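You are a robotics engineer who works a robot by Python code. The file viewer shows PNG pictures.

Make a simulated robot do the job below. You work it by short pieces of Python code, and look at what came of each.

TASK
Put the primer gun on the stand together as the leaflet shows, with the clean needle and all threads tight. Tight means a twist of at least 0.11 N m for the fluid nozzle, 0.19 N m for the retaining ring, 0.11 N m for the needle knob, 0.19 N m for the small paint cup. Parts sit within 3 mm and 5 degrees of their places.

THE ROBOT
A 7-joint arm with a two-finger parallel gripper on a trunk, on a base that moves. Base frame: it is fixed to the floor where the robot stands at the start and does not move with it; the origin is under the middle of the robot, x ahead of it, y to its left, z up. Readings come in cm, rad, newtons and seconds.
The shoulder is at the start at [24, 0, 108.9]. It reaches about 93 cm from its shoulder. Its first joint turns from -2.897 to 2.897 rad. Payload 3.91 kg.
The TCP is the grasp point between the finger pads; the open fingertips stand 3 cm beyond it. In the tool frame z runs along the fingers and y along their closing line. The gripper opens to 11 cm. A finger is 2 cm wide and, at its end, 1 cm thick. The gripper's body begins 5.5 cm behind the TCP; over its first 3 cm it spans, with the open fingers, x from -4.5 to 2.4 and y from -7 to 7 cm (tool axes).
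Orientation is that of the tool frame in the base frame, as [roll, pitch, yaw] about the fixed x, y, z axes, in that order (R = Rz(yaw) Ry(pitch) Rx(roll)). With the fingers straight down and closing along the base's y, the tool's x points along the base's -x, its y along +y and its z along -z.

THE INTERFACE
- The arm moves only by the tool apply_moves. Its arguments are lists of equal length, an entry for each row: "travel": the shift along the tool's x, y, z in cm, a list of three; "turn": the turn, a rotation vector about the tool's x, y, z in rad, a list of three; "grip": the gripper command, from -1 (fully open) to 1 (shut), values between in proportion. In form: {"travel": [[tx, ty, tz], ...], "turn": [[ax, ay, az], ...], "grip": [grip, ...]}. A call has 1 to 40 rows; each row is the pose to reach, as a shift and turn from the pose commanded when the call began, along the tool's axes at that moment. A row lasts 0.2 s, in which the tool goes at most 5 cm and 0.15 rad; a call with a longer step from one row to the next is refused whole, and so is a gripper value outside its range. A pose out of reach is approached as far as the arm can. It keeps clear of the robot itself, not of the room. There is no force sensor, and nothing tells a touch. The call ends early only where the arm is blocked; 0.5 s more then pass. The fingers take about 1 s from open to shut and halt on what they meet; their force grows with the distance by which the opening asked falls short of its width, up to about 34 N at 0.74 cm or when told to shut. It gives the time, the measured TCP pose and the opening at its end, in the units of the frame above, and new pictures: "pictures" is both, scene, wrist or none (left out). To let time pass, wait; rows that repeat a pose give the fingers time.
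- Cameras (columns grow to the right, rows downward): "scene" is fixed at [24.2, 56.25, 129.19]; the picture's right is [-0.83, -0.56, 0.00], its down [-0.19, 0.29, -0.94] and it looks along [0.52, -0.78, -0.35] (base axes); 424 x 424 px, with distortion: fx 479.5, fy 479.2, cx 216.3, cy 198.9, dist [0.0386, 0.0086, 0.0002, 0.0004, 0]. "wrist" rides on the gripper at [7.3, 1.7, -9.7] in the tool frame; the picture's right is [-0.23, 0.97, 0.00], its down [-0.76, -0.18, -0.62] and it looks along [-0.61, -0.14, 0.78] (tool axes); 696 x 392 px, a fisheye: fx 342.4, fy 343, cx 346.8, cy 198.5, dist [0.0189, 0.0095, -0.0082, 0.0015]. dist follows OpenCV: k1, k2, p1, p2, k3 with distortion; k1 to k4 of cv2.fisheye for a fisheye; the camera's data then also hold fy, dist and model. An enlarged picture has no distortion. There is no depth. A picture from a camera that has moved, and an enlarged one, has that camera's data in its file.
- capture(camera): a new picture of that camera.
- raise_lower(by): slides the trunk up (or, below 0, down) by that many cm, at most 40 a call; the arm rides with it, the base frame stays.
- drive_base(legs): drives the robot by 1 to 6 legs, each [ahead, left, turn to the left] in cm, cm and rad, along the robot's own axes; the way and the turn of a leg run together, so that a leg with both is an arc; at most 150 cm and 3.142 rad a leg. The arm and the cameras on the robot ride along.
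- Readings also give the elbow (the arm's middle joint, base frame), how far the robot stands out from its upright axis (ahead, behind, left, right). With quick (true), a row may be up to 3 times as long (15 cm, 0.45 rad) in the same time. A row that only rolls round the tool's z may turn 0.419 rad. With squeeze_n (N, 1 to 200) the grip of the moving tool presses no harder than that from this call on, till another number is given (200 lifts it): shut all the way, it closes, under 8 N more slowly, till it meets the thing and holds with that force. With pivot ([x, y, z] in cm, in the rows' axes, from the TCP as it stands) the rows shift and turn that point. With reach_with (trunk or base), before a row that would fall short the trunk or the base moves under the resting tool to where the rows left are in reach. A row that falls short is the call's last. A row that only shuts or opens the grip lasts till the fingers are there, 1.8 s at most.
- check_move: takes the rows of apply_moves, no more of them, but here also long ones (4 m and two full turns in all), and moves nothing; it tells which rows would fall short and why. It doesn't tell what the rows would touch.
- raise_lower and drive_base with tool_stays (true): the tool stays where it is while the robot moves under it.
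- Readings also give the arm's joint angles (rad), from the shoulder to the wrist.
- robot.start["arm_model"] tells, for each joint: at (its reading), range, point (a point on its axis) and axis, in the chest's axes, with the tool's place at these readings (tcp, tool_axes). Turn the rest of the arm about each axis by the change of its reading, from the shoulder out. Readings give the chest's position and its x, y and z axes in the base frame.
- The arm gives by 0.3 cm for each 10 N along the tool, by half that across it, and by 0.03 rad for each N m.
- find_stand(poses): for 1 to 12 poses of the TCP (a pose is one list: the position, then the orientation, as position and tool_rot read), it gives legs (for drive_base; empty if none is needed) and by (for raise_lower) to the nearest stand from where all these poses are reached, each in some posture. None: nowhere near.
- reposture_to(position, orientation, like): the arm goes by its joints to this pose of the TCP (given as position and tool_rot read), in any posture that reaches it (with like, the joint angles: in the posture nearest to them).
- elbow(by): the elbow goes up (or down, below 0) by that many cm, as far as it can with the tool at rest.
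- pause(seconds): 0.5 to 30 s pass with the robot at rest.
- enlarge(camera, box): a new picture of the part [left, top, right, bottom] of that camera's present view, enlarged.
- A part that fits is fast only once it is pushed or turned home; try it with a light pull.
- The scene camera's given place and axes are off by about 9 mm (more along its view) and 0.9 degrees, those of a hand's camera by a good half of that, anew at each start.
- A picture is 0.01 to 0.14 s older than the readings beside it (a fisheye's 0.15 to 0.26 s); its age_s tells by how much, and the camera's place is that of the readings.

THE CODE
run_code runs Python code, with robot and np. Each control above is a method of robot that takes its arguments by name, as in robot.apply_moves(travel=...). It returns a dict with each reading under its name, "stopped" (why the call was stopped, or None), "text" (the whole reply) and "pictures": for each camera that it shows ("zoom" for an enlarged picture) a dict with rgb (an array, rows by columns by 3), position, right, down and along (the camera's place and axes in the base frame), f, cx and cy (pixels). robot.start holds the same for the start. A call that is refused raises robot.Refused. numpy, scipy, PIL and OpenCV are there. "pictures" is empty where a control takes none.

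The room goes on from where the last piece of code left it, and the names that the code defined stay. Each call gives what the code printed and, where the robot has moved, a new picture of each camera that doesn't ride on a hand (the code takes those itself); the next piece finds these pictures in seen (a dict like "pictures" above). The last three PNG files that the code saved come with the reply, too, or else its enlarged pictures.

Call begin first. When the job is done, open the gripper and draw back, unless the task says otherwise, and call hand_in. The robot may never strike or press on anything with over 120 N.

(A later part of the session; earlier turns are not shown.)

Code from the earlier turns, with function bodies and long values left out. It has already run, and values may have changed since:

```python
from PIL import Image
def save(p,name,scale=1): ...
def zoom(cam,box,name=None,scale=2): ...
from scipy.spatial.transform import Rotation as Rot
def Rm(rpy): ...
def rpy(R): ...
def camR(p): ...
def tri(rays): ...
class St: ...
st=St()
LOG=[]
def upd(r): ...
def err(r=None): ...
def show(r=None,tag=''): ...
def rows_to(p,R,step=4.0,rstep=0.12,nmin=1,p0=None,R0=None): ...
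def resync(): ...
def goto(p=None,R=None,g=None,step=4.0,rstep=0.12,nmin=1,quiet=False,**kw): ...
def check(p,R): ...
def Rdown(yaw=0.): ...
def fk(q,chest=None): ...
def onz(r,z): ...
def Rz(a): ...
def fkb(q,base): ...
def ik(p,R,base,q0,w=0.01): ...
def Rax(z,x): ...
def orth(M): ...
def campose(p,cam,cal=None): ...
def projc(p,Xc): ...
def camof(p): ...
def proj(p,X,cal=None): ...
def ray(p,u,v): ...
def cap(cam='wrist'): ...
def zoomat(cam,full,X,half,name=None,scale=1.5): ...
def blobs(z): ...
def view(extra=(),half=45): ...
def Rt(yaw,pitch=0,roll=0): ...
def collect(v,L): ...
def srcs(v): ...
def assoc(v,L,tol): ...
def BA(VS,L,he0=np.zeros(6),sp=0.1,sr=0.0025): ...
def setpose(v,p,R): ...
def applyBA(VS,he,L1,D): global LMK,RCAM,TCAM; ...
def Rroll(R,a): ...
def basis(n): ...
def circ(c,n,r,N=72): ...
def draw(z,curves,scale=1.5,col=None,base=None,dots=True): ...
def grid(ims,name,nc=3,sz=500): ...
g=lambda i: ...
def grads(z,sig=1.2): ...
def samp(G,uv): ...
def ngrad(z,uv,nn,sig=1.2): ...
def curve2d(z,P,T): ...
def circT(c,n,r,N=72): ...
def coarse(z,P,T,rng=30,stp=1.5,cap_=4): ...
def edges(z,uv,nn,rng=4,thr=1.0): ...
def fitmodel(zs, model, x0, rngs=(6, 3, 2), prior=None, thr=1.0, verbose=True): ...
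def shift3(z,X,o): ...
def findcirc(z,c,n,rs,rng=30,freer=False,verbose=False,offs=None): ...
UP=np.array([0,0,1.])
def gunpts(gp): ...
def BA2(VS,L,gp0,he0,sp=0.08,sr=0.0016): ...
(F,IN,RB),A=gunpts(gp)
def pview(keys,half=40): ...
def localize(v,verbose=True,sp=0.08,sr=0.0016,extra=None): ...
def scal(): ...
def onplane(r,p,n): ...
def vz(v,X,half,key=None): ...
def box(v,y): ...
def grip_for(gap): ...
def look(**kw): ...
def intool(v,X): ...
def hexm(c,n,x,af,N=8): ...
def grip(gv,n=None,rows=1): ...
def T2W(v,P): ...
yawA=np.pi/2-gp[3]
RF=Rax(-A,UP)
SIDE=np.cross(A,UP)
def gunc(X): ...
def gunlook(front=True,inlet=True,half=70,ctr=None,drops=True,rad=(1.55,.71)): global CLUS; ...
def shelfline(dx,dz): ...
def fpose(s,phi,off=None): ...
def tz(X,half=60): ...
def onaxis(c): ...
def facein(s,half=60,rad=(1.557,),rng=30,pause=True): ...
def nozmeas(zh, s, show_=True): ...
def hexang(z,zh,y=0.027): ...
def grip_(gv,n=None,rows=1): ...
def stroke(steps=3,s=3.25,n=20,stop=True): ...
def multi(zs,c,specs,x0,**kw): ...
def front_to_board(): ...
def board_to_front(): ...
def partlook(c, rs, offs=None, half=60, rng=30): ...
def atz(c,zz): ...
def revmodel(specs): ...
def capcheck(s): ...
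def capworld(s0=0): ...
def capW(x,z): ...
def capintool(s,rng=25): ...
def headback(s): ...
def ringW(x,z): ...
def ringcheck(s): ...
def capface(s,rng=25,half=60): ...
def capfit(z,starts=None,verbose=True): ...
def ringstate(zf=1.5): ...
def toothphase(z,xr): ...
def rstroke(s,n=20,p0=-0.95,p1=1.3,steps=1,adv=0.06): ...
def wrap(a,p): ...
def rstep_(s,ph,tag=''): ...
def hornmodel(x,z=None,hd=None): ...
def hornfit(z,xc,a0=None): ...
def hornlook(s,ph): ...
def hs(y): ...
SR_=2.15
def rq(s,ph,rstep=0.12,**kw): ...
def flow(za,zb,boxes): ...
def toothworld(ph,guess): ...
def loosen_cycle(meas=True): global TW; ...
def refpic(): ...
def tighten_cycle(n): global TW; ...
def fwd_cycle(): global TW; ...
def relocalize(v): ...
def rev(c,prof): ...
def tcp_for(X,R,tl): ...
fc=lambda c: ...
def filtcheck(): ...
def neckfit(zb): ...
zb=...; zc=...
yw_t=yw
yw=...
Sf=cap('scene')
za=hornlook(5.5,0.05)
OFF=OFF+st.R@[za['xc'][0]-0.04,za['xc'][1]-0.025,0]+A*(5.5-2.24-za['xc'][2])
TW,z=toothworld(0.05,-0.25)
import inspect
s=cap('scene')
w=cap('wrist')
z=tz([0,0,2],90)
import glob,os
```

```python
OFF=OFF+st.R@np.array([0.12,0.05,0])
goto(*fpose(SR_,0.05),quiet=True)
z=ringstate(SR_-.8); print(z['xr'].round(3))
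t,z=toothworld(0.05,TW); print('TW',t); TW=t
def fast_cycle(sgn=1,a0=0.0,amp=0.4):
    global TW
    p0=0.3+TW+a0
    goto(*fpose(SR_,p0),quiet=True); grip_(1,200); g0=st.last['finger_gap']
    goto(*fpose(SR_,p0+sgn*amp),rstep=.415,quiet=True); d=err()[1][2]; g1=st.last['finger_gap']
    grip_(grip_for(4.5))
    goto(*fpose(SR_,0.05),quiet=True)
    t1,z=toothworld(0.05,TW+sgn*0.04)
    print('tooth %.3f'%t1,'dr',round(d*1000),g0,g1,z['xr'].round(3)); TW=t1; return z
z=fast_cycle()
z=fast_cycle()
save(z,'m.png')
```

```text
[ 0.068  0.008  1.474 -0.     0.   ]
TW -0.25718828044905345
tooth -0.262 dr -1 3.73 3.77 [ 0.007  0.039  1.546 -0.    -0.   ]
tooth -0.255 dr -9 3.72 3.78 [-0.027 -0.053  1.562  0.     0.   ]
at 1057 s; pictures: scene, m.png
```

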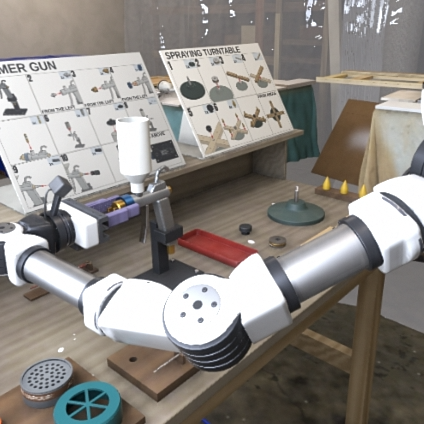

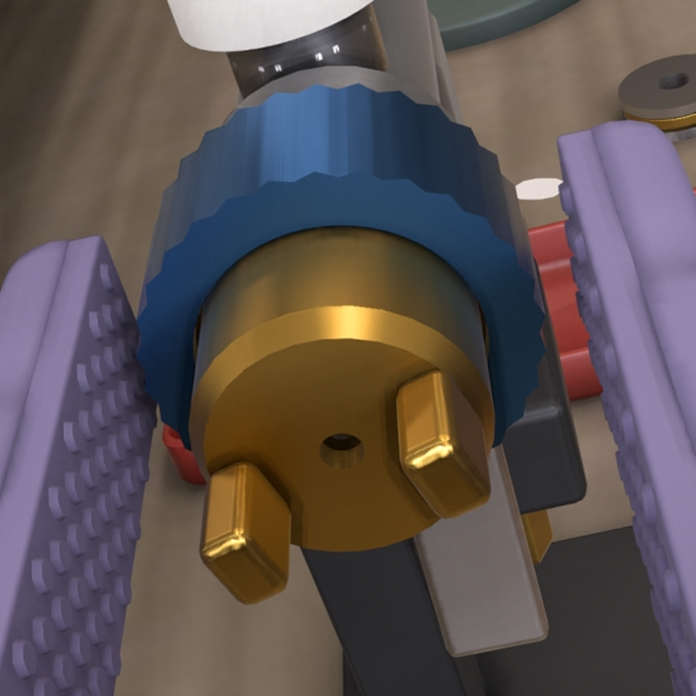

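```python
goto(*fpose(SR_,-0.5),quiet=True); grip_(1,6)
L=[]
for ph in np.arange(-0.5,0.75,0.04):
    goto(*fpose(SR_,ph),quiet=True); L.append((ph,err()[1][2],st.last['finger_gap']))
grip_(grip_for(4.5))
goto(*fpose(SR_,0.05),quiet=True)
for l in L: print('%.2f %4d %.2f'%(l[0],l[1]*1000,l[2]))
t1,z=toothworld(0.05,TW); print(t1)
```

```text
-0.50   -3 3.75
-0.46   -7 3.81
-0.42   -6 3.83
-0.38   -8 3.85
-0.34  -16 3.87
-0.30  -13 3.88
-0.26   -3 3.87
-0.22   -6 3.89
-0.18   -6 3.87
-0.14   -8 3.86
-0.10   -7 3.81
-0.06   -3 3.82
-0.02   -6 3.78
0.02   -5 3.74
0.06  -11 3.82
0.10  -11 3.83
0.14   -9 3.86
0.18   -5 3.86
0.22   -7 3.87
0.26  -12 3.87
0.30   -6 3.87
0.34   -8 3.86
0.38   -6 3.86
0.42  -10 3.85
0.46   -7 3.82
0.50   -6 3.78
0.54   -9 3.76
0.58   -9 3.78
0.62   -6 3.82
0.66  -14 3.87
0.70  -10 3.89
0.74  -12 3.90
-0.25789542884474437
at 1079 s; pictures: scene, 1981_zoom.png
```

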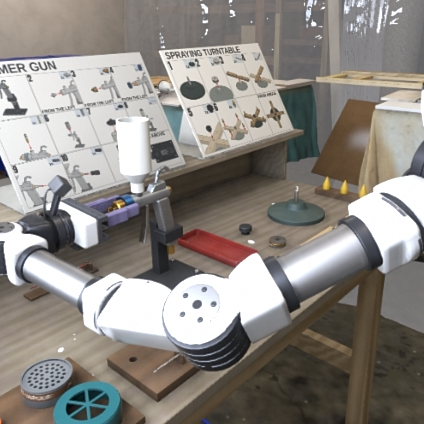

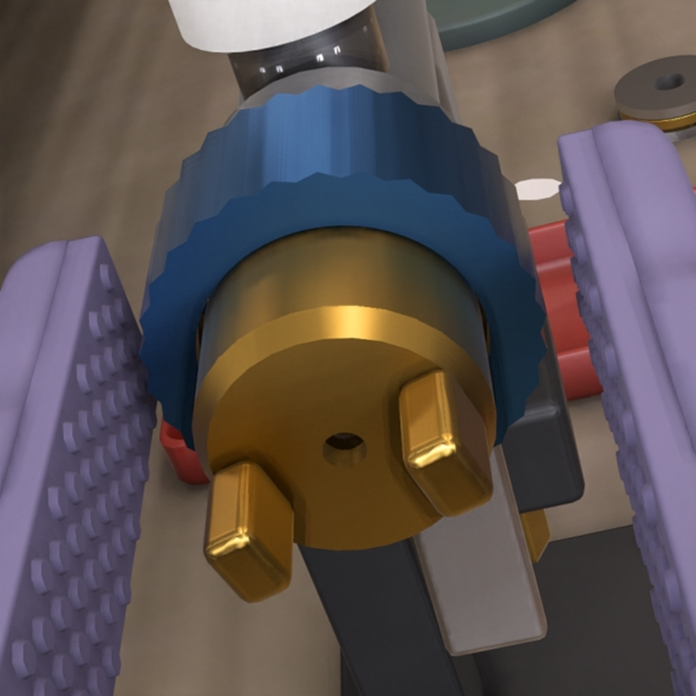

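```python
def gunshot():
    return zoomat('scene',cap('scene'),np.array([84.7,-6.5,108.]),30)
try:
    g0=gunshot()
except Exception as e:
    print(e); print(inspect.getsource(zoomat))
p0=0.02
goto(*fpose(SR_,p0),quiet=True); grip_(1,200)
P,R=fpose(SR_,p0); base=np.array(st.last['position'])
import cv2
def shiftof(a,b):
    A_=cv2.cvtColor(a['rgb'],cv2.COLOR_RGB2GRAY).astype(np.float32); B_=cv2.cvtColor(b['rgb'],cv2.COLOR_RGB2GRAY).astype(np.float32)
    return np.round(cv2.phaseCorrelate(A_,B_)[0],2)
for dy in (0.1,0.2,0.3,0,-0.1,-0.2,-0.3,0):
    goto(P+R@[0,dy,0],R,quiet=True)
    g1=gunshot()
    print(dy,((np.array(st.last['position'])-base)@R).round(2),(err()[1]*1000).round(),st.last['finger_gap'],shiftof(g0,g1))
grip_(grip_for(4.5))
grid([g0['rgb'],g1['rgb']],'m.png',2,500)
```

```text
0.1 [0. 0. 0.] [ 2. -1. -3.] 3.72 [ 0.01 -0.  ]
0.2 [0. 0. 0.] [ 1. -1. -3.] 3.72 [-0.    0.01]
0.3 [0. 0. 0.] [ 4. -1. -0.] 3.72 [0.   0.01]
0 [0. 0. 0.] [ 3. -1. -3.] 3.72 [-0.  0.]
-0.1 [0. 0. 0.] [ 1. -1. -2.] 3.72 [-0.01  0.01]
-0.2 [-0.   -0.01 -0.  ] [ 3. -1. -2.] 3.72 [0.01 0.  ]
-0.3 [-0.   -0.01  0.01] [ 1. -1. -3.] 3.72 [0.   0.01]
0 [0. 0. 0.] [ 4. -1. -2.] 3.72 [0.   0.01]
at 1085 s; pictures: scene, m.png
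```

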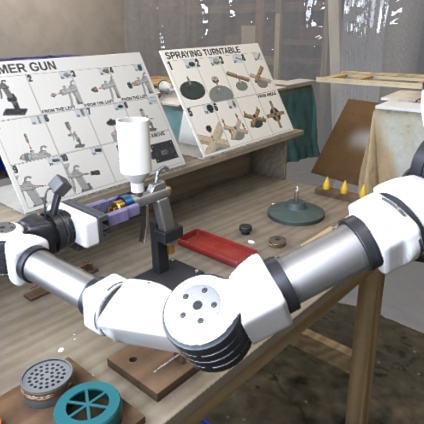

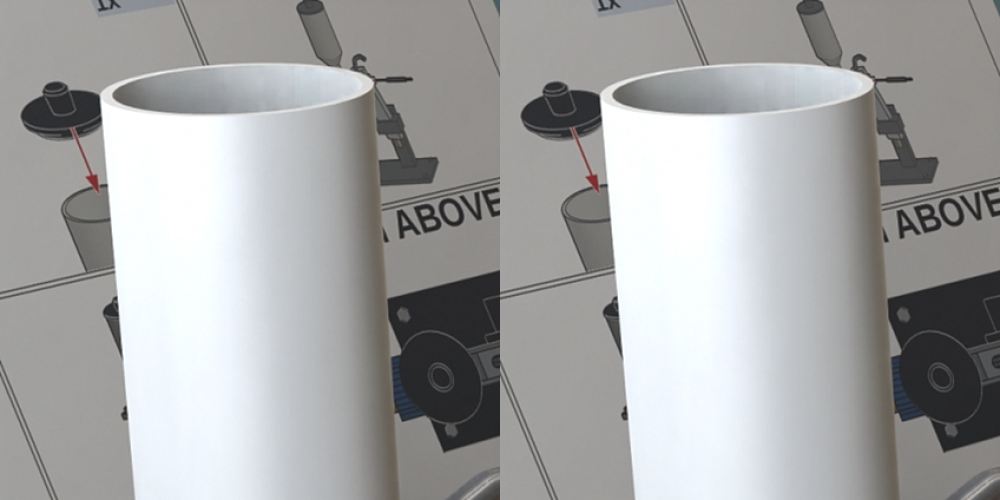

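```python
def load_cycle(k,dy,sgn=1,mu=0.6,ds=(0.04,0.06,0.08,0.11),dz=0):
    global TW
    p0=0.278+TW+k*np.pi/6
    goto(*fpose(SR_,p0),rstep=.3,quiet=True); grip_(1,200); L=[]
    for i,d in enumerate(ds):
        P,R=fpose(SR_,p0+sgn*d)
        goto(P+R@[mu*dy*sgn,dy,dz],R,rstep=.04,quiet=True); L.append((round(err()[1][2]*1000),st.last['finger_gap']))
    goto(P,R,quiet=True)
    grip_(grip_for(4.5))
    goto(*fpose(SR_,0.05),rstep=.3,quiet=True)
    t1,z=toothworld(0.05,TW+sgn*0.04)
    print(k,dy,'tooth %.3f'%t1,L); TW=t1; return z
z=load_cycle(0,0)
for k,dy in ((0,0.5),(0,-0.5),(2,0.5),(2,-0.5),(-2,0.5),(-2,-0.5)):
    z=load_cycle(k,dy)
    if TW>-0.22: break
save(z,'m.png')
```

```text
0 0 tooth -0.255 [(-34, 3.72), (-24, 3.73), (-33, 3.73), (-24, 3.78)]
0 0.5 tooth -0.255 [(-30, 3.71), (-32, 3.75), (-29, 3.78), (-30, 3.77)]
0 -0.5 tooth -0.258 [(-25, 3.71), (-26, 3.76), (-24, 3.75), (-20, 3.77)]
2 0.5 tooth -0.261 [(-26, 3.71), (-28, 3.75), (-21, 3.73), (-23, 3.75)]
2 -0.5 tooth -0.255 [(-31, 3.74), (-33, 3.75), (-34, 3.75), (-25, 3.78)]
-2 0.5 tooth -0.255 [(-35, 3.72), (-33, 3.73), (-25, 3.76), (-24, 3.77)]
-2 -0.5 tooth -0.251 [(-27, 3.72), (-25, 3.72), (-20, 3.76), (-19, 3.75)]
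at 1133 s; pictures: scene, m.png
```

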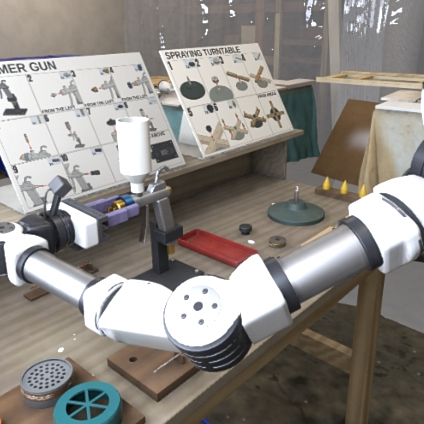

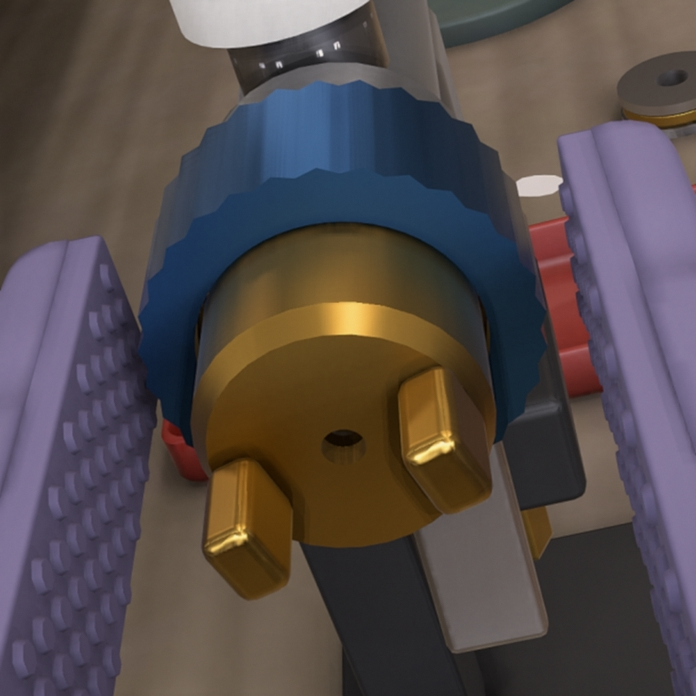

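```python
rows=[]
for i,(p,R,pm,Rm_,q) in enumerate(LOG):
    if R[:,2]@(-A)>0.99:
        ph=Rot.from_matrix(RF.T@R).as_rotvec()[2]; dr=Rot.from_matrix(R.T@Rm_).as_rotvec()[2]
        rows.append((i,(p-F)@A,(pm-F)@A,ph,dr))
rows=np.array(rows); print(len(LOG),len(rows))
sel=rows[(rows[:,1]<3.6)]
out=[]
for r in sel: out.append('%d:%.2f/%.2f/%d'%(r[0],r[1],r[3],r[4]*1000))
print(len(out)); print('  '.join(out[-520:-140]))
```

```text
920 725
642
164:3.11/1.30/3  193:3.58/0.01/1  196:3.58/0.01/0  221:3.46/-0.95/2  222:3.21/-0.95/2  223:2.96/-0.95/3  224:2.76/-0.95/3  225:2.56/-0.95/4  226:2.86/-0.95/2  227:2.76/-0.95/0  228:2.76/-0.50/-2  229:2.76/0.00/-2  230:2.73/0.65/-1  231:2.73/1.30/-3  232:2.96/1.30/-3  233:3.18/1.30/-4  234:2.89/1.30/-4  235:2.89/1.30/-3  243:2.85/-0.95/0  244:2.85/-0.95/0  245:2.79/1.30/-3  246:2.79/1.30/-2  247:2.79/-0.95/-4  248:2.79/-0.95/-1  249:2.73/1.30/-2  250:2.73/1.30/-2  251:2.73/-0.95/-4  252:2.73/-0.95/-4  253:2.67/1.30/-3  254:2.67/1.30/2  255:2.67/-0.95/-3  256:2.67/-0.95/0  257:2.61/1.30/-1  258:2.61/1.30/3  259:2.61/-0.95/-2  260:2.61/-0.95/-4  261:2.61/-0.90/-5  262:2.59/-0.35/0  263:2.58/0.20/0  264:2.57/0.75/-4  265:2.55/1.00/1  266:2.55/1.30/0  267:2.55/1.30/0  268:2.52/-0.95/-3  269:2.52/-0.95/-3  270:2.52/-0.90/-6  271:2.50/-0.45/0  272:2.49/0.00/-1  273:2.48/0.45/1  274:2.47/0.90/0  275:2.46/1.30/-1  276:2.46/1.30/0  277:2.47/-0.95/-2  278:2.47/-0.95/-2  279:2.47/-0.90/-4  280:2.46/-0.45/-5  281:2.45/0.00/-1  282:2.44/0.45/-3  283:2.43/0.90/-1  284:2.42/1.30/-3  285:2.42/1.30/-2  286:2.44/-0.95/-3  287:2.44/-0.95/-1  288:2.44/-0.90/0  289:2.42/-0.45/-2  290:2.41/0.00/0  291:2.40/0.45/0  292:2.39/0.90/0  293:2.37/1.30/-5  294:2.37/1.30/-4  295:2.39/-0.95/-2  296:2.39/-0.95/-3  297:2.39/-0.90/-6  298:2.39/-0.40/-6  299:2.37/0.10/-4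  300:2.37/0.50/-3  301:2.36/0.90/-13  302:2.36/1.00/-12  303:2.36/1.00/-7  304:2.36/1.10/-10  305:2.36/1.20/-8  306:2.36/1.30/-4  307:2.36/1.30/-4  311:2.33/0.30/-1  312:2.33/0.30/-4  313:2.33/0.30/-4  314:2.33/0.20/26  315:2.33/0.10/19  316:2.34/-0.30/19  317:2.34/-0.30/1  324:2.15/0.30/-1  325:2.15/0.30/-1  326:2.15/0.30/-4  327:2.15/0.27/14  328:2.15/0.24/20  329:2.15/0.21/25  330:2.15/0.18/29  331:2.15/0.12/23  332:2.15/0.05/15  333:2.15/0.05/-7  334:2.15/0.30/-5  335:2.15/0.30/-1  336:2.15/0.20/19  337:2.15/0.20/8  338:2.15/0.20/7  339:2.15/0.20/-4  340:2.15/-0.00/-1  341:2.15/0.30/1  356:2.25/1.30/-5  357:2.25/1.30/-3  358:2.50/1.30/-3  359:2.50/0.50/11  360:2.50/-0.30/4  361:2.25/-0.30/2  362:2.25/-0.30/-1  364:2.25/1.30/0  365:2.25/1.30/0  366:2.00/1.30/0  367:2.00/0.50/10  368:2.00/-0.30/2  369:2.25/-0.30/2  370:2.25/-0.30/2  372:2.15/0.00/-4  373:2.15/0.30/-3  374:2.15/0.30/-7  375:2.15/0.30/-6  376:2.15/0.34/-18  377:2.15/0.38/-20  378:2.15/0.44/-9  379:2.15/0.44/-1  380:2.15/-0.00/-3  381:2.15/0.30/0  382:2.15/0.25/-2  383:2.15/0.25/-3  384:2.15/0.18/20  385:2.15/0.14/29  386:2.15/0.11/24  387:2.15/0.08/18  388:2.15/0.08/-4  389:2.15/0.24/0  390:2.15/0.24/0  391:2.15/0.17/22  392:2.15/0.13/24  393:2.15/0.10/26  394:2.15/0.07/19  395:2.15/0.07/0  396:2.15/0.23/0  397:2.15/0.23/0  398:2.15/0.16/21  399:2.15/0.12/25  400:2.15/0.09/18  401:2.15/0.06/19  402:2.15/0.06/-1  403:2.15/0.21/1  404:2.15/0.21/1  405:2.15/0.14/23  406:2.15/0.10/20  407:2.15/0.07/26  408:2.15/0.04/21  409:2.15/0.04/-7  410:2.15/0.21/-7  411:2.15/0.21/-6  412:2.15/0.14/16  413:2.15/0.10/28  414:2.15/0.07/21  415:2.15/0.04/19  416:2.15/0.04/-3  417:2.15/0.19/1  418:2.15/0.19/0  419:2.15/0.12/21  420:2.15/0.08/18  421:2.15/0.05/21  422:2.15/0.02/22  423:2.15/0.02/0  424:2.15/0.18/-6  425:2.15/0.18/-7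  426:2.15/0.11/21  427:2.15/0.07/27  428:2.15/0.04/18  429:2.15/0.01/21  430:2.15/0.01/3  431:2.15/0.17/0  432:2.15/0.17/-4  433:2.15/0.10/23  434:2.15/0.06/21  435:2.15/0.03/25  436:2.15/-0.00/23  437:2.15/-0.00/-3  438:2.15/0.16/0  439:2.15/0.16/2  440:2.15/0.10/19  441:2.15/0.07/26  442:2.15/0.04/28  443:2.15/0.02/21  444:2.15/-0.01/20  445:2.15/-0.01/-2  446:2.15/0.14/-1  447:2.15/0.14/-4  448:2.15/0.08/18  449:2.15/0.05/28  450:2.15/0.03/26  451:2.15/0.00/22  452:2.15/-0.02/15  453:2.15/-0.02/0  454:2.15/0.12/0  455:2.15/0.12/0  456:2.15/0.06/22  457:2.15/0.03/26  458:2.15/0.01/27  459:2.15/-0.02/21  460:2.15/-0.04/24  461:2.15/-0.04/-2  462:2.15/0.11/0  463:2.15/0.11/-4  464:2.15/0.05/16  465:2.15/0.02/27  466:2.15/-0.00/31  467:2.15/-0.03/22  468:2.15/-0.05/22  469:2.15/-0.05/-3  470:2.15/0.10/2  471:2.15/0.10/0  472:2.15/0.04/16  473:2.15/0.01/27  474:2.15/-0.02/24  475:2.15/-0.04/18  476:2.15/-0.07/21  477:2.15/-0.07/0  478:2.15/0.08/1  479:2.15/0.08/0  480:2.15/0.02/19  481:2.15/-0.01/25  482:2.15/-0.03/24  483:2.15/-0.06/22  484:2.15/-0.08/19  485:2.15/-0.08/4  486:2.15/0.07/-2  487:2.15/0.07/-1  488:2.15/0.01/22  489:2.15/-0.02/28  490:2.15/-0.04/20  491:2.15/-0.07/27  492:2.15/-0.09/22  493:2.15/-0.09/-1  494:2.15/0.06/1  495:2.15/0.06/0  496:2.15/-0.00/19  497:2.15/-0.03/21  498:2.15/-0.06/25  499:2.15/-0.08/27  500:2.15/-0.11/24  501:2.15/-0.11/1  502:2.15/0.05/0  503:2.15/0.05/0  504:2.15/-0.01/21  505:2.15/-0.04/26  506:2.15/-0.07/27  507:2.15/-0.09/16  508:2.15/-0.12/15  509:2.15/-0.12/0  510:2.15/0.05/-1  511:2.15/0.05/-1  512:2.15/-0.01/19  513:2.15/-0.04/22  514:2.15/-0.06/23  515:2.15/-0.09/17  516:2.15/-0.11/19  517:2.15/-0.11/3  526:2.15/0.00/0  527:2.15/0.30/-1  528:2.15/0.05/-3  529:2.15/0.05/-3  530:2.15/-0.01/23  531:2.15/-0.04/25  532:2.15/-0.06/31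  533:2.15/-0.09/19  534:2.15/-0.11/19  535:2.15/-0.11/-5  536:2.15/0.05/-6  537:2.15/0.05/-6  538:2.15/-0.01/18  539:2.15/-0.04/21  540:2.15/-0.07/22  541:2.15/-0.09/21  542:2.15/-0.12/21  543:2.15/-0.12/-3  544:2.15/0.05/0  545:2.15/0.05/-2  546:2.15/-0.01/21  547:2.15/-0.04/24  548:2.15/-0.06/26  549:2.15/-0.09/24  550:2.15/-0.11/21  551:2.15/-0.11/-2  552:2.15/0.05/0  553:2.15/0.05/0  554:2.15/-0.01/21  555:2.15/-0.04/21  556:2.15/-0.06/26  557:2.15/-0.09/20  558:2.15/-0.11/21  559:2.15/-0.11/0  560:2.15/0.05/2  561:2.15/0.05/3  562:2.15/-0.01/20  563:2.15/-0.04/26  564:2.15/-0.06/27  565:2.15/-0.09/20  566:2.15/-0.11/25  567:2.15/-0.11/2  568:2.15/0.05/-1  569:2.15/0.05/0  570:2.15/-0.01/21  571:2.15/-0.04/21  572:2.15/-0.06/28  573:2.15/-0.09/17  574:2.15/-0.11/20  575:2.15/-0.11/6  576:2.15/0.00/0  577:2.15/0.30/1  578:2.15/0.05/0  579:2.15/0.05/0  580:2.15/0.09/-13  581:2.15/0.13/-9  582:2.15/0.17/-8  583:2.15/0.21/-7  584:2.15/0.21/-5  585:2.15/0.04/0  586:2.15/0.04/-2  587:2.15/0.08/-19  588:2.15/0.12/-13  589:2.15/0.16/-16  590:2.15/0.20/-10  591:2.15/0.20/-1  592:2.15/0.04/-1  593:2.15/0.04/0  594:2.15/0.09/-29  595:2.15/0.12/-22  596:2.15/0.14/-22  597:2.15/0.17/-20  598:2.15/0.19/-26  599:2.15/0.19/-3  600:2.15/0.05/-4  601:2.15/0.05/-7  602:2.15/0.09/-22  603:2.15/0.12/-31  604:2.15/0.15/-24  605:2.15/0.17/-28  606:2.15/0.20/-24  607:2.15/0.20/-7  608:2.15/0.04/-4  609:2.15/0.04/-5  610:2.15/0.09/-31  611:2.15/0.12/-23  612:2.15/0.14/-19  613:2.15/0.17/-19  614:2.15/0.19/-22  615:2.15/0.19/-5  616:2.15/0.04/-5  617:2.15/0.04/-3  618:2.15/0.09/-32  619:2.15/0.12/-25  620:2.15/0.14/-21  621:2.15/0.17/-24  622:2.15/0.19/-22  623:2.15/0.19/-1  624:2.15/0.05/4  625:2.15/0.05/-4  626:2.15/0.09/-31  627:2.15/0.12/-25  628:2.15/0.15/-22  629:2.15/0.17/-20  630:2.15/0.20/-19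  631:2.15/0.20/-6  632:2.15/0.05/-2  633:2.15/0.05/-5  634:2.15/0.09/-31  635:2.15/0.12/-27  636:2.15/0.15/-25  637:2.15/0.17/-21
at 1133 s; pictures: none, as the robot has not moved
```

```python
goto(*fpose(9,0),step=1.5,quiet=True)
robot.pause(seconds=.5)
s=cap('scene'); w=cap('wrist'); save(w,'w.png')
z1=zoom('scene',[0,50,190,240],'z1.png',1.4)
z2=zoomat('scene',s,F-1*A,30); save(z2,'z2.png')
```

```text
at 1135 s; pictures: scene, w.png, z1.png, z2.png
```

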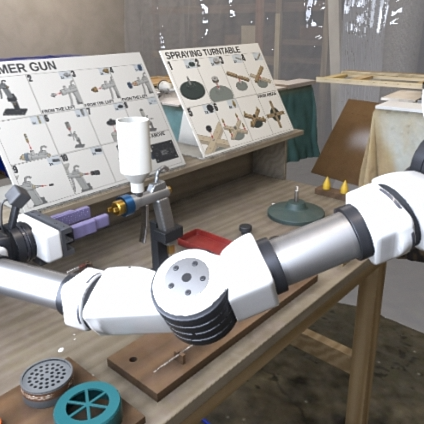

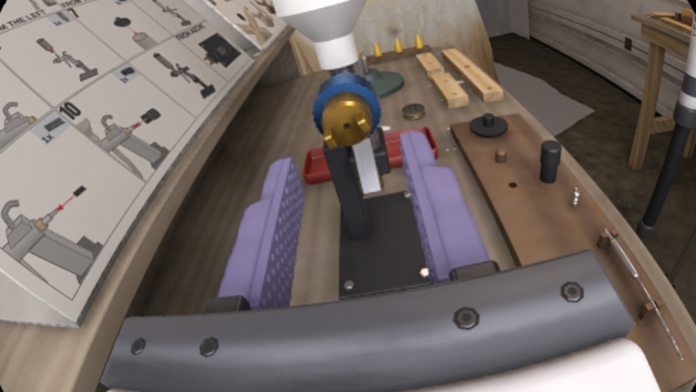

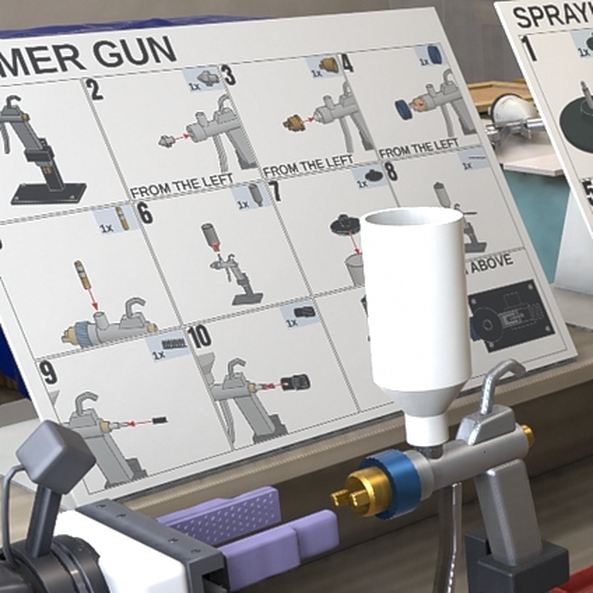

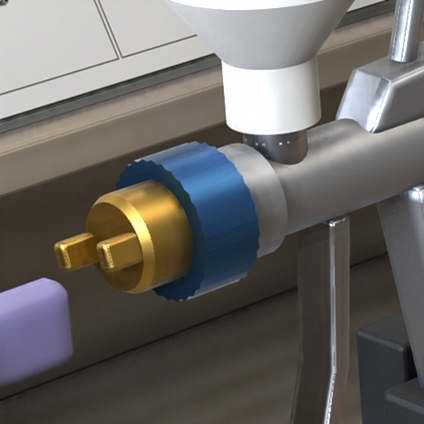

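```python
a=zoom('scene',[10,135,58,170],'z1.png',2)
b=zoom('scene',[80,68,158,104],'z2.png',2.5)
c=zoom('wrist',[140,20,260,110],'z3.png',1.5)
```

```text
at 1135 s; pictures: z1.png, z2.png, z3.png
```

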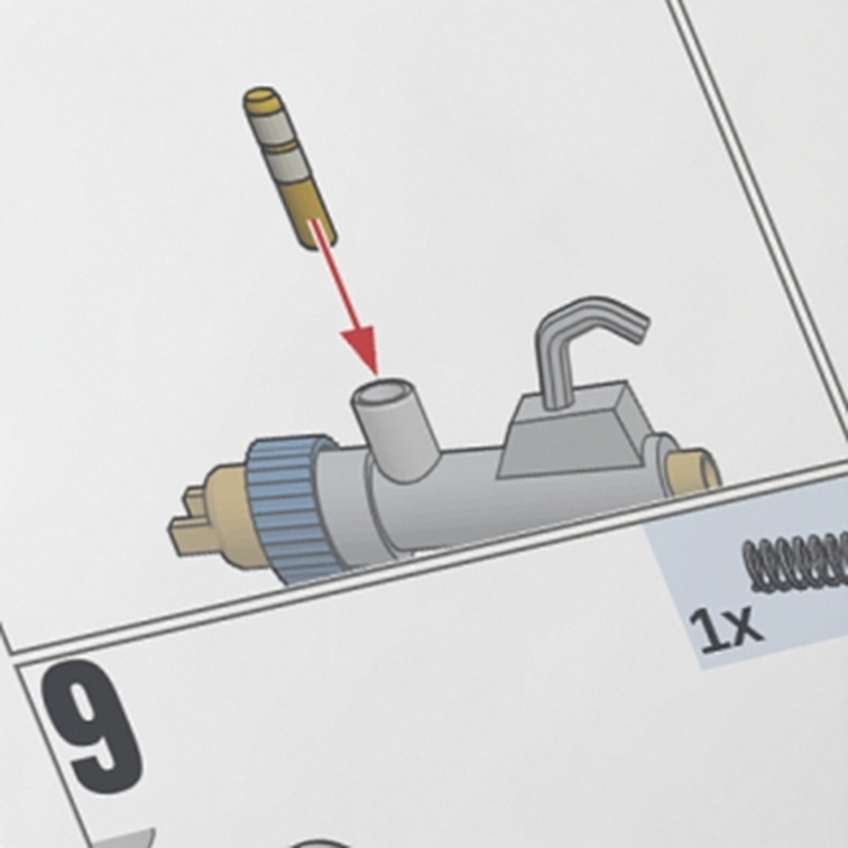

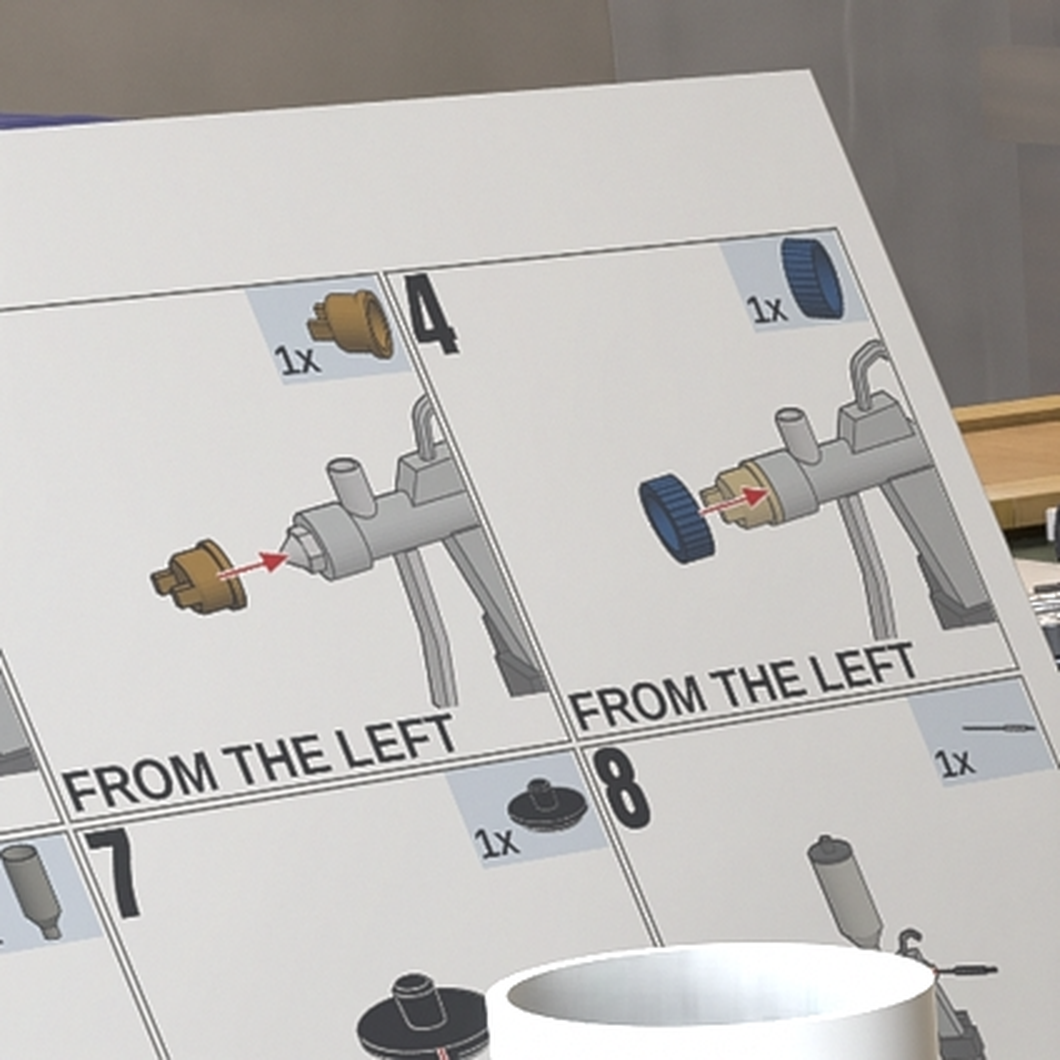

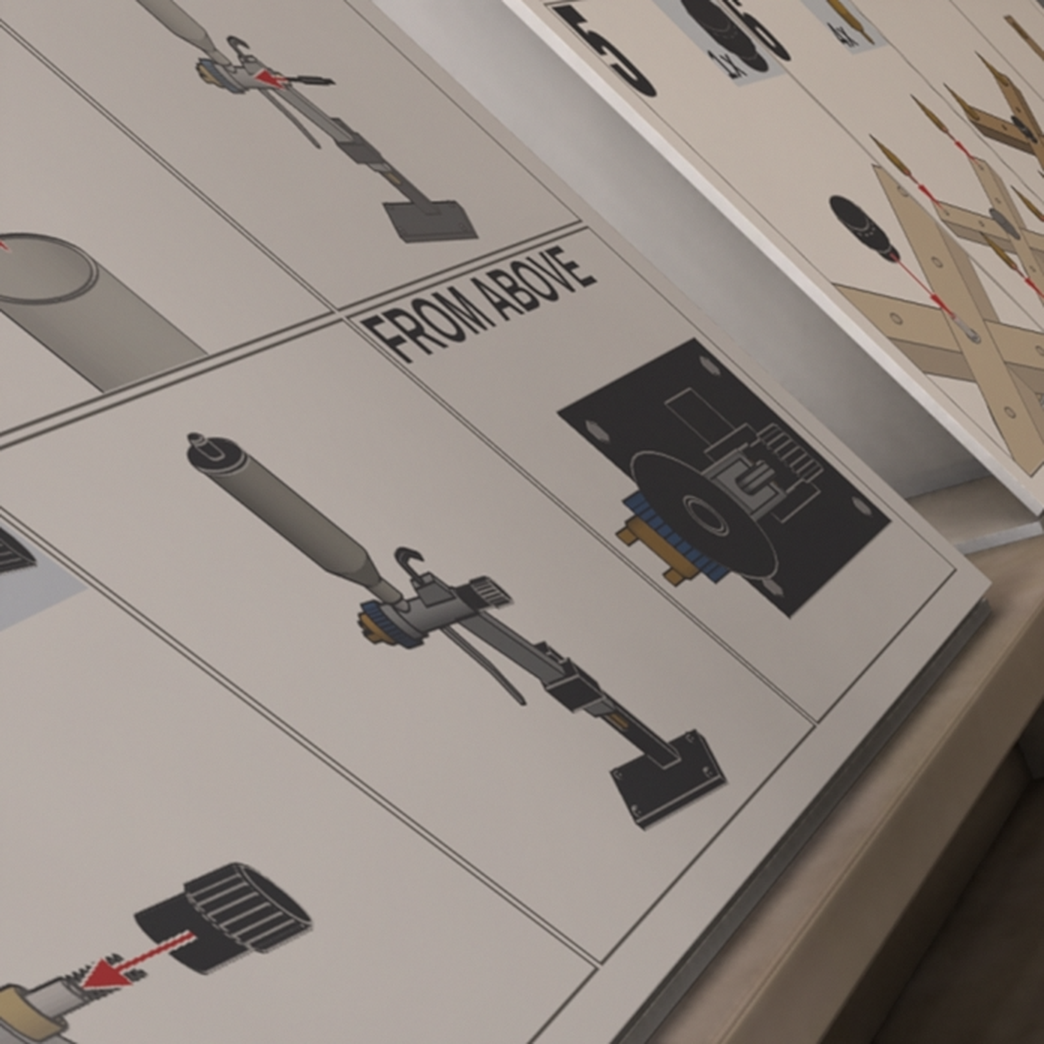

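```python
import time; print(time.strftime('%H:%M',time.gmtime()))
SC=3.85
goto(*fpose(SC,0.0),g=grip_for(3.6),step=1.5,quiet=True)
z=hornlook(SC,0.0)
save(z['ov'],'z1.png')
# feel the cap's outline lightly
goto(*fpose(SC,-0.4),quiet=True); grip_(1,6)
L=[]
for ph in np.arange(-0.4,0.45,0.05):
    goto(*fpose(SC,ph),quiet=True); L.append('%.2f:%.2f'%(ph,st.last['finger_gap']))
print(L)
grip_(grip_for(3.6)); goto(*fpose(SC,0.0),quiet=True)
z=hornlook(SC,0.0)
```

```text
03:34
cap [ 0.03  -0.06   1.713  0.005  0.006] horn world -0.261 tooth world -0.037 gap 3.58
Traceback (most recent call last):
  File "code120", line 5, in <module>
    save(z['ov'],'z1.png')
    ~~~~^^^^^^^^^^^^^^^^^^
  File "code1", line 5, in save
    im=Image.fromarray(p['rgb'])
                       ~^^^^^^^
IndexError: only integers, slices (`:`), ellipsis (`...`), numpy.newaxis (`None`) and integer or boolean arrays are valid indices
at 1137 s; pictures: scene, 2103_zoom.png
```

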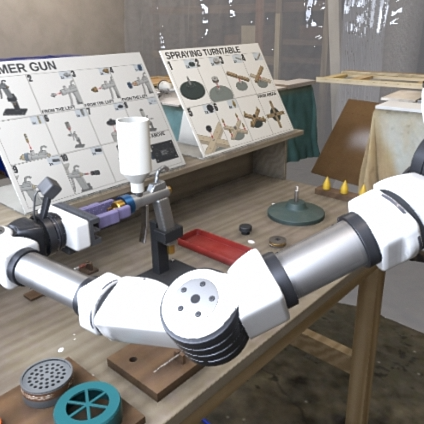

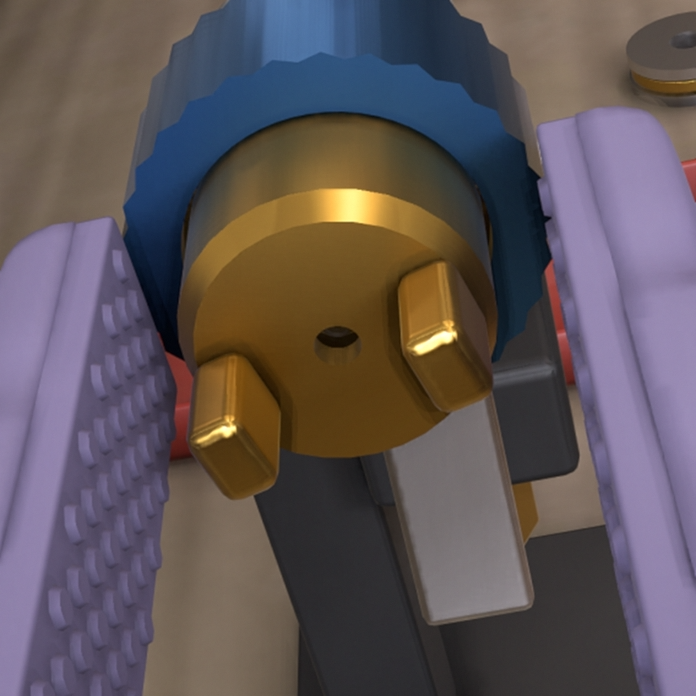

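```python
goto(*fpose(SC,-0.4),quiet=True); grip_(1,6)
L=[]
for ph in np.arange(-0.4,0.45,0.05):
    goto(*fpose(SC,ph),quiet=True); L.append('%.2f:%.2f'%(ph,st.last['finger_gap']))
print(L)
grip_(grip_for(3.6)); goto(*fpose(SC,0.0),quiet=True)
z=hornlook(SC,0.0)
```

```text
['-0.40:2.63', '-0.35:2.66', '-0.30:2.66', '-0.25:2.64', '-0.20:2.64', '-0.15:2.65', '-0.10:2.63', '-0.05:2.64', '-0.00:2.61', '0.05:2.61', '0.10:2.63', '0.15:2.64', '0.20:2.64', '0.25:2.67', '0.30:2.66', '0.35:2.66', '0.40:2.64']
cap [-0.099 -0.017  1.751  0.006 -0.002] horn world -0.246 tooth world -0.044 gap 3.63
at 1151 s; pictures: scene, 2127_zoom.png
```

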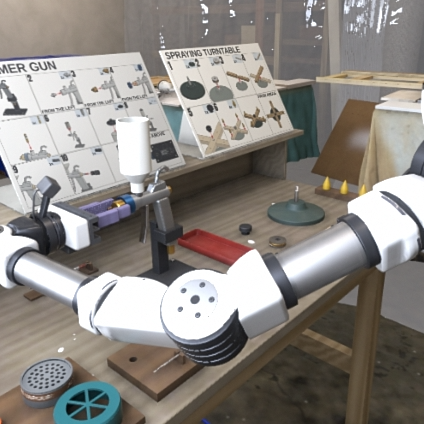

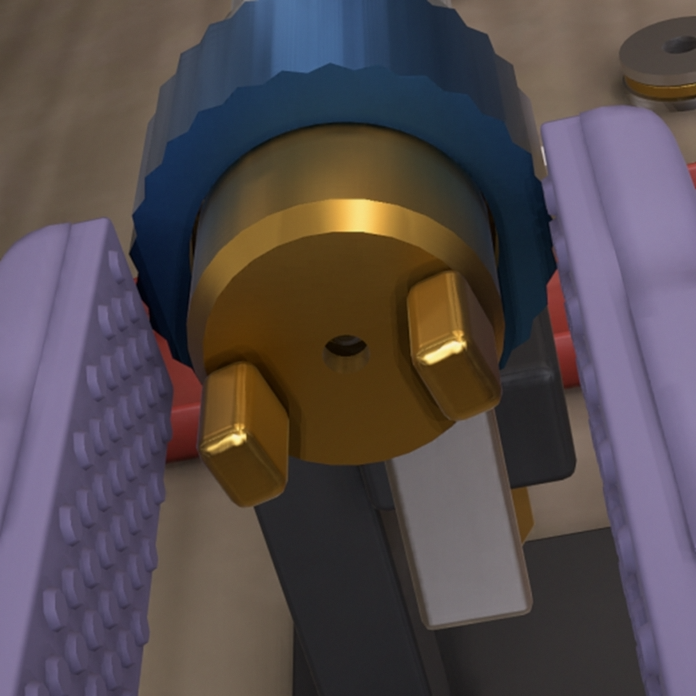

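```python
def capload(dz,dx=0,dy=0,tw=(0.0,0.02,0.04,0.07),p0=0.02):
    goto(*fpose(SC,p0),quiet=True); grip_(1,200); base=np.array(st.last['position']); L=[]
    for d in tw:
        P,R=fpose(SC,p0+d)
        goto(P+R@[dx,dy,dz],R,step=.3,rstep=.04,quiet=True)
        L.append((((np.array(st.last['position'])-base)@R).round(2).tolist(),round(err()[1][2]*1000),st.last['finger_gap']))
    print(dx,dy,dz,L)
    # unload
    P,R=fpose(SC,p0+tw[-1]); goto(P+(np.array(st.last['position'])-base),R,step=.4,quiet=True)
    grip_(grip_for(3.6)); goto(*fpose(SC,0.0),quiet=True)
    return hornlook(SC,0.0)
z=capload(-0.9)
z=capload(0.9)
```

```text
0 0 -0.9 [([-0.0, -0.01, -0.0], -4, 2.53), ([-0.0, -0.01, -0.01], -17, 2.53), ([-0.19, 0.09, -0.22], -19, 2.53), ([-0.2, 0.09, -0.23], -19, 2.52)]
cap [ 0.079 -0.091  1.765  0.009 -0.004] horn world -0.248 tooth world -0.027 gap 3.65
0 0 0.9 [([0.0, 0.01, 0.0], -5, 2.53), ([-0.02, 0.02, 0.01], -14, 2.54), ([-0.03, 0.02, 0.02], -19, 2.54), ([-0.0, -0.01, 0.02], -18, 2.56)]
cap [ 0.007  0.008  1.765  0.005 -0.001] horn world -0.242 tooth world -0.026 gap 3.64
at 1163 s; pictures: scene, 2139_zoom.png, 2150_zoom.png
```

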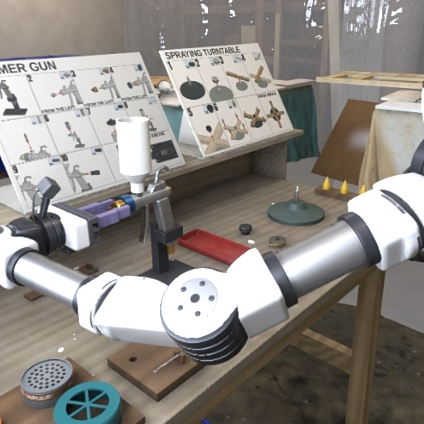

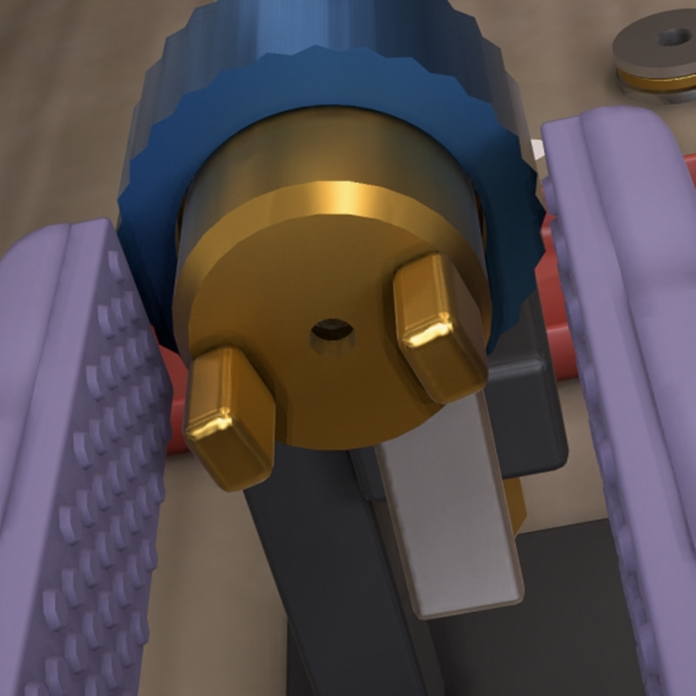

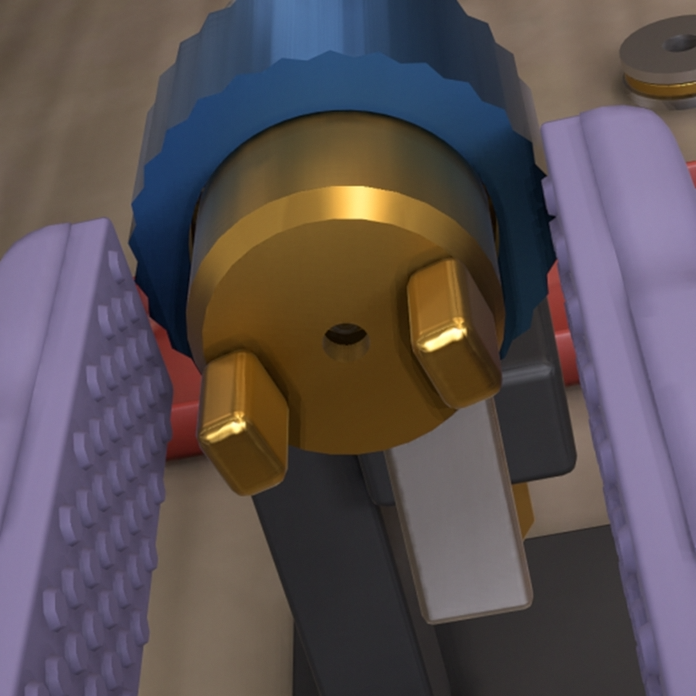

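```python
def capcyc(dz,n=5,p0=0.02,amp=0.08):
    for i in range(n):
        goto(*fpose(SC,p0),quiet=True); grip_(1,200); base=np.array(st.last['position'])
        P,R=fpose(SC,p0+amp)
        goto(P+R@[0,0,dz],R,step=.3,rstep=.015,quiet=True); d=err()[1][2]
        goto(P+(np.array(st.last['position'])-base),R,step=.4,quiet=True)
        grip_(grip_for(3.2))
    grip_(grip_for(3.6)); goto(*fpose(SC,0.0),quiet=True); print('dz',dz,'dr',round(d*1000))
    return hornlook(SC,0.0)
z=capcyc(-0.6); z=capcyc(-0.6); z=capcyc(0); z=capcyc(0.6)
Image.fromarray(z['ov']).save('m.png')
```

```text
dz -0.6 dr -21
cap [-0.018  0.032  1.73   0.009 -0.005] horn world -0.254 tooth world -0.052 gap 3.63
dz -0.6 dr -22
cap [-0.035 -0.076  1.77   0.008 -0.003] horn world -0.243 tooth world -0.067 gap 3.64
dz 0 dr -22
cap [0.034 0.012 1.823 0.012 0.002] horn world -0.239 tooth world -0.031 gap 3.66
dz 0.6 dr -25
cap [ 0.065 -0.073  1.782  0.006  0.005] horn world -0.267 tooth world -0.025 gap 3.61
at 1258 s; pictures: scene, m.png
```

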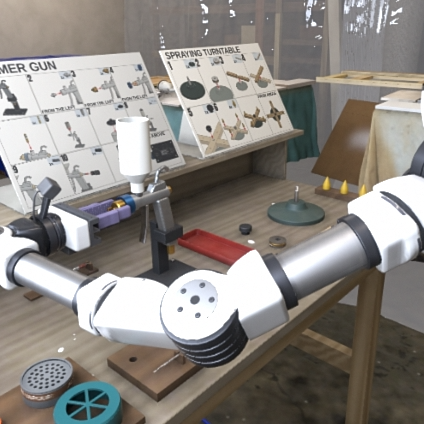

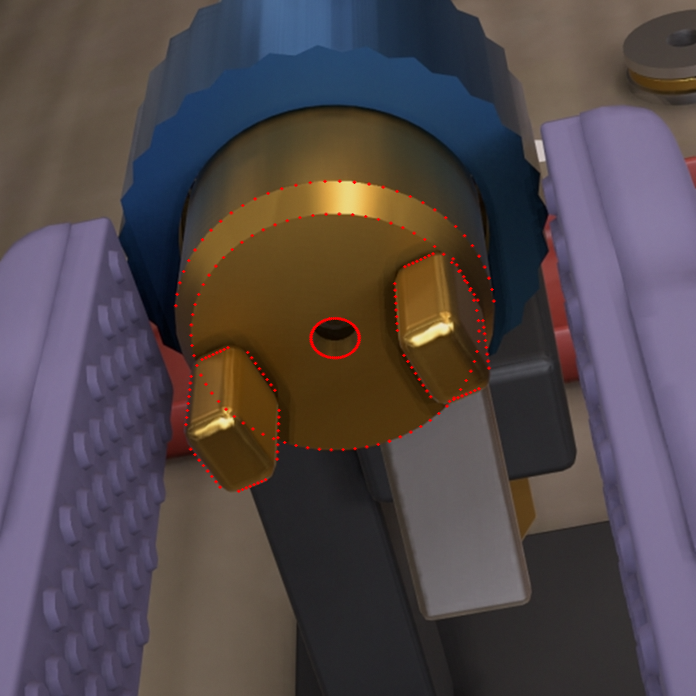

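```python
goto(*fpose(4.2,0.02),g=grip_for(4.8),quiet=True); grip_(grip_for(4.8))
goto(*fpose(2.15,0.02),step=1,quiet=True)
z=ringstate(1.4); print(z['xr'].round(3))
goto(*fpose(0,0.02),step=.7,quiet=True)
goto(*fpose(-1.2,0.02),step=.5,quiet=True); print(gunc(np.array(st.last['position'])),(err()[0]@st.R).round(2),err()[1].round(3))
robot.pause(seconds=.5)
w=cap('wrist'); save(w,'w.png'); s=cap('scene'); z2=zoomat('scene',s,F-1*A,45); save(z2,'z2.png')
```

```text
[ 0.006  0.06   1.538  0.    -0.   ]
[-0.06  -1.023 -0.007] [0.12 0.13 0.02] [ 0.004  0.    -0.009]
at 1263 s; pictures: scene, w.png, z2.png
```

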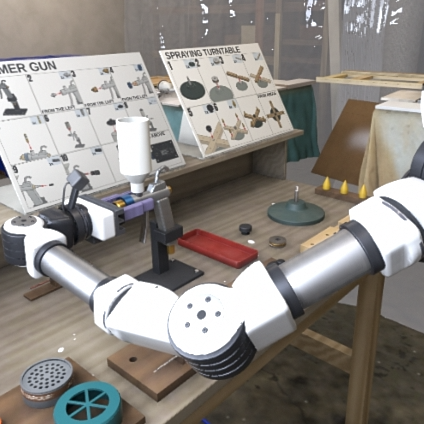

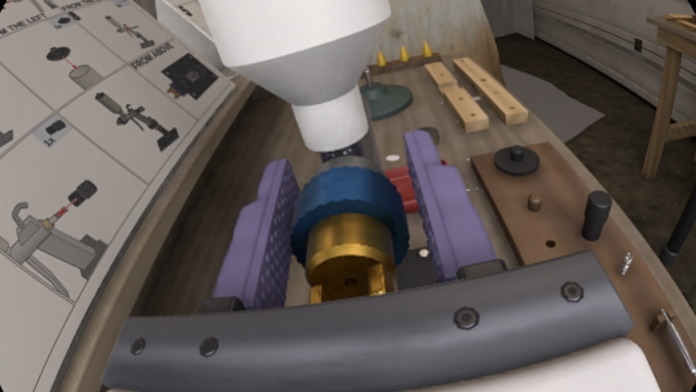

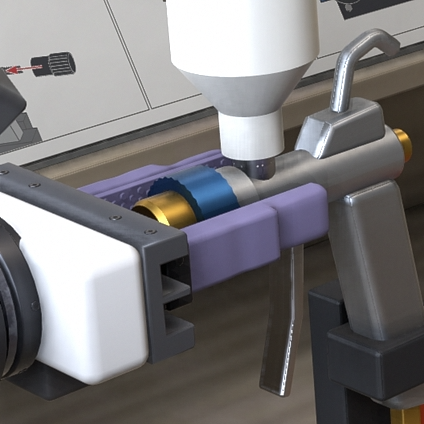

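```python
for s_ in np.arange(-1.5,-3.01,-0.25):
    goto(*fpose(s_,0.02),step=.3,quiet=True); e=(err()[0]@st.R); print(round(s_,2),gunc(np.array(st.last['position'])),e.round(2),err()[1].round(3))
    if e[2]<-0.3: break
robot.pause(seconds=.5)
w=cap('wrist'); save(w,'w.png'); s=cap('scene'); z2=zoomat('scene',s,F-1*A,45); save(z2,'z2.png')
```

```text
-1.5 [-0.084 -1.308  0.113] [0.24 0.15 0.  ] [ 0.001  0.    -0.004]
-1.75 [-0.013 -1.632 -0.067] [0.06 0.08 0.08] [ 0.002  0.    -0.008]
-2.0 [ 0.007 -1.871 -0.147] [-0.02  0.07  0.07] [ 0.004  0.    -0.006]
-2.25 [-0.031 -2.058  0.013] [0.14 0.1  0.  ] [-0.002  0.    -0.006]
-2.5 [-0.024 -2.107  0.023] [ 0.15  0.09 -0.2 ] [ 0.003  0.001 -0.004]
-2.75 [ 0.029 -2.292 -0.027] [ 0.09  0.04 -0.26] [ 0.003  0.001 -0.006]
-3.0 [ 0.04  -2.301 -0.027] [ 0.09  0.03 -0.51] [ 0.008  0.002 -0.005]
at 1267 s; pictures: scene, w.png, z2.png
```

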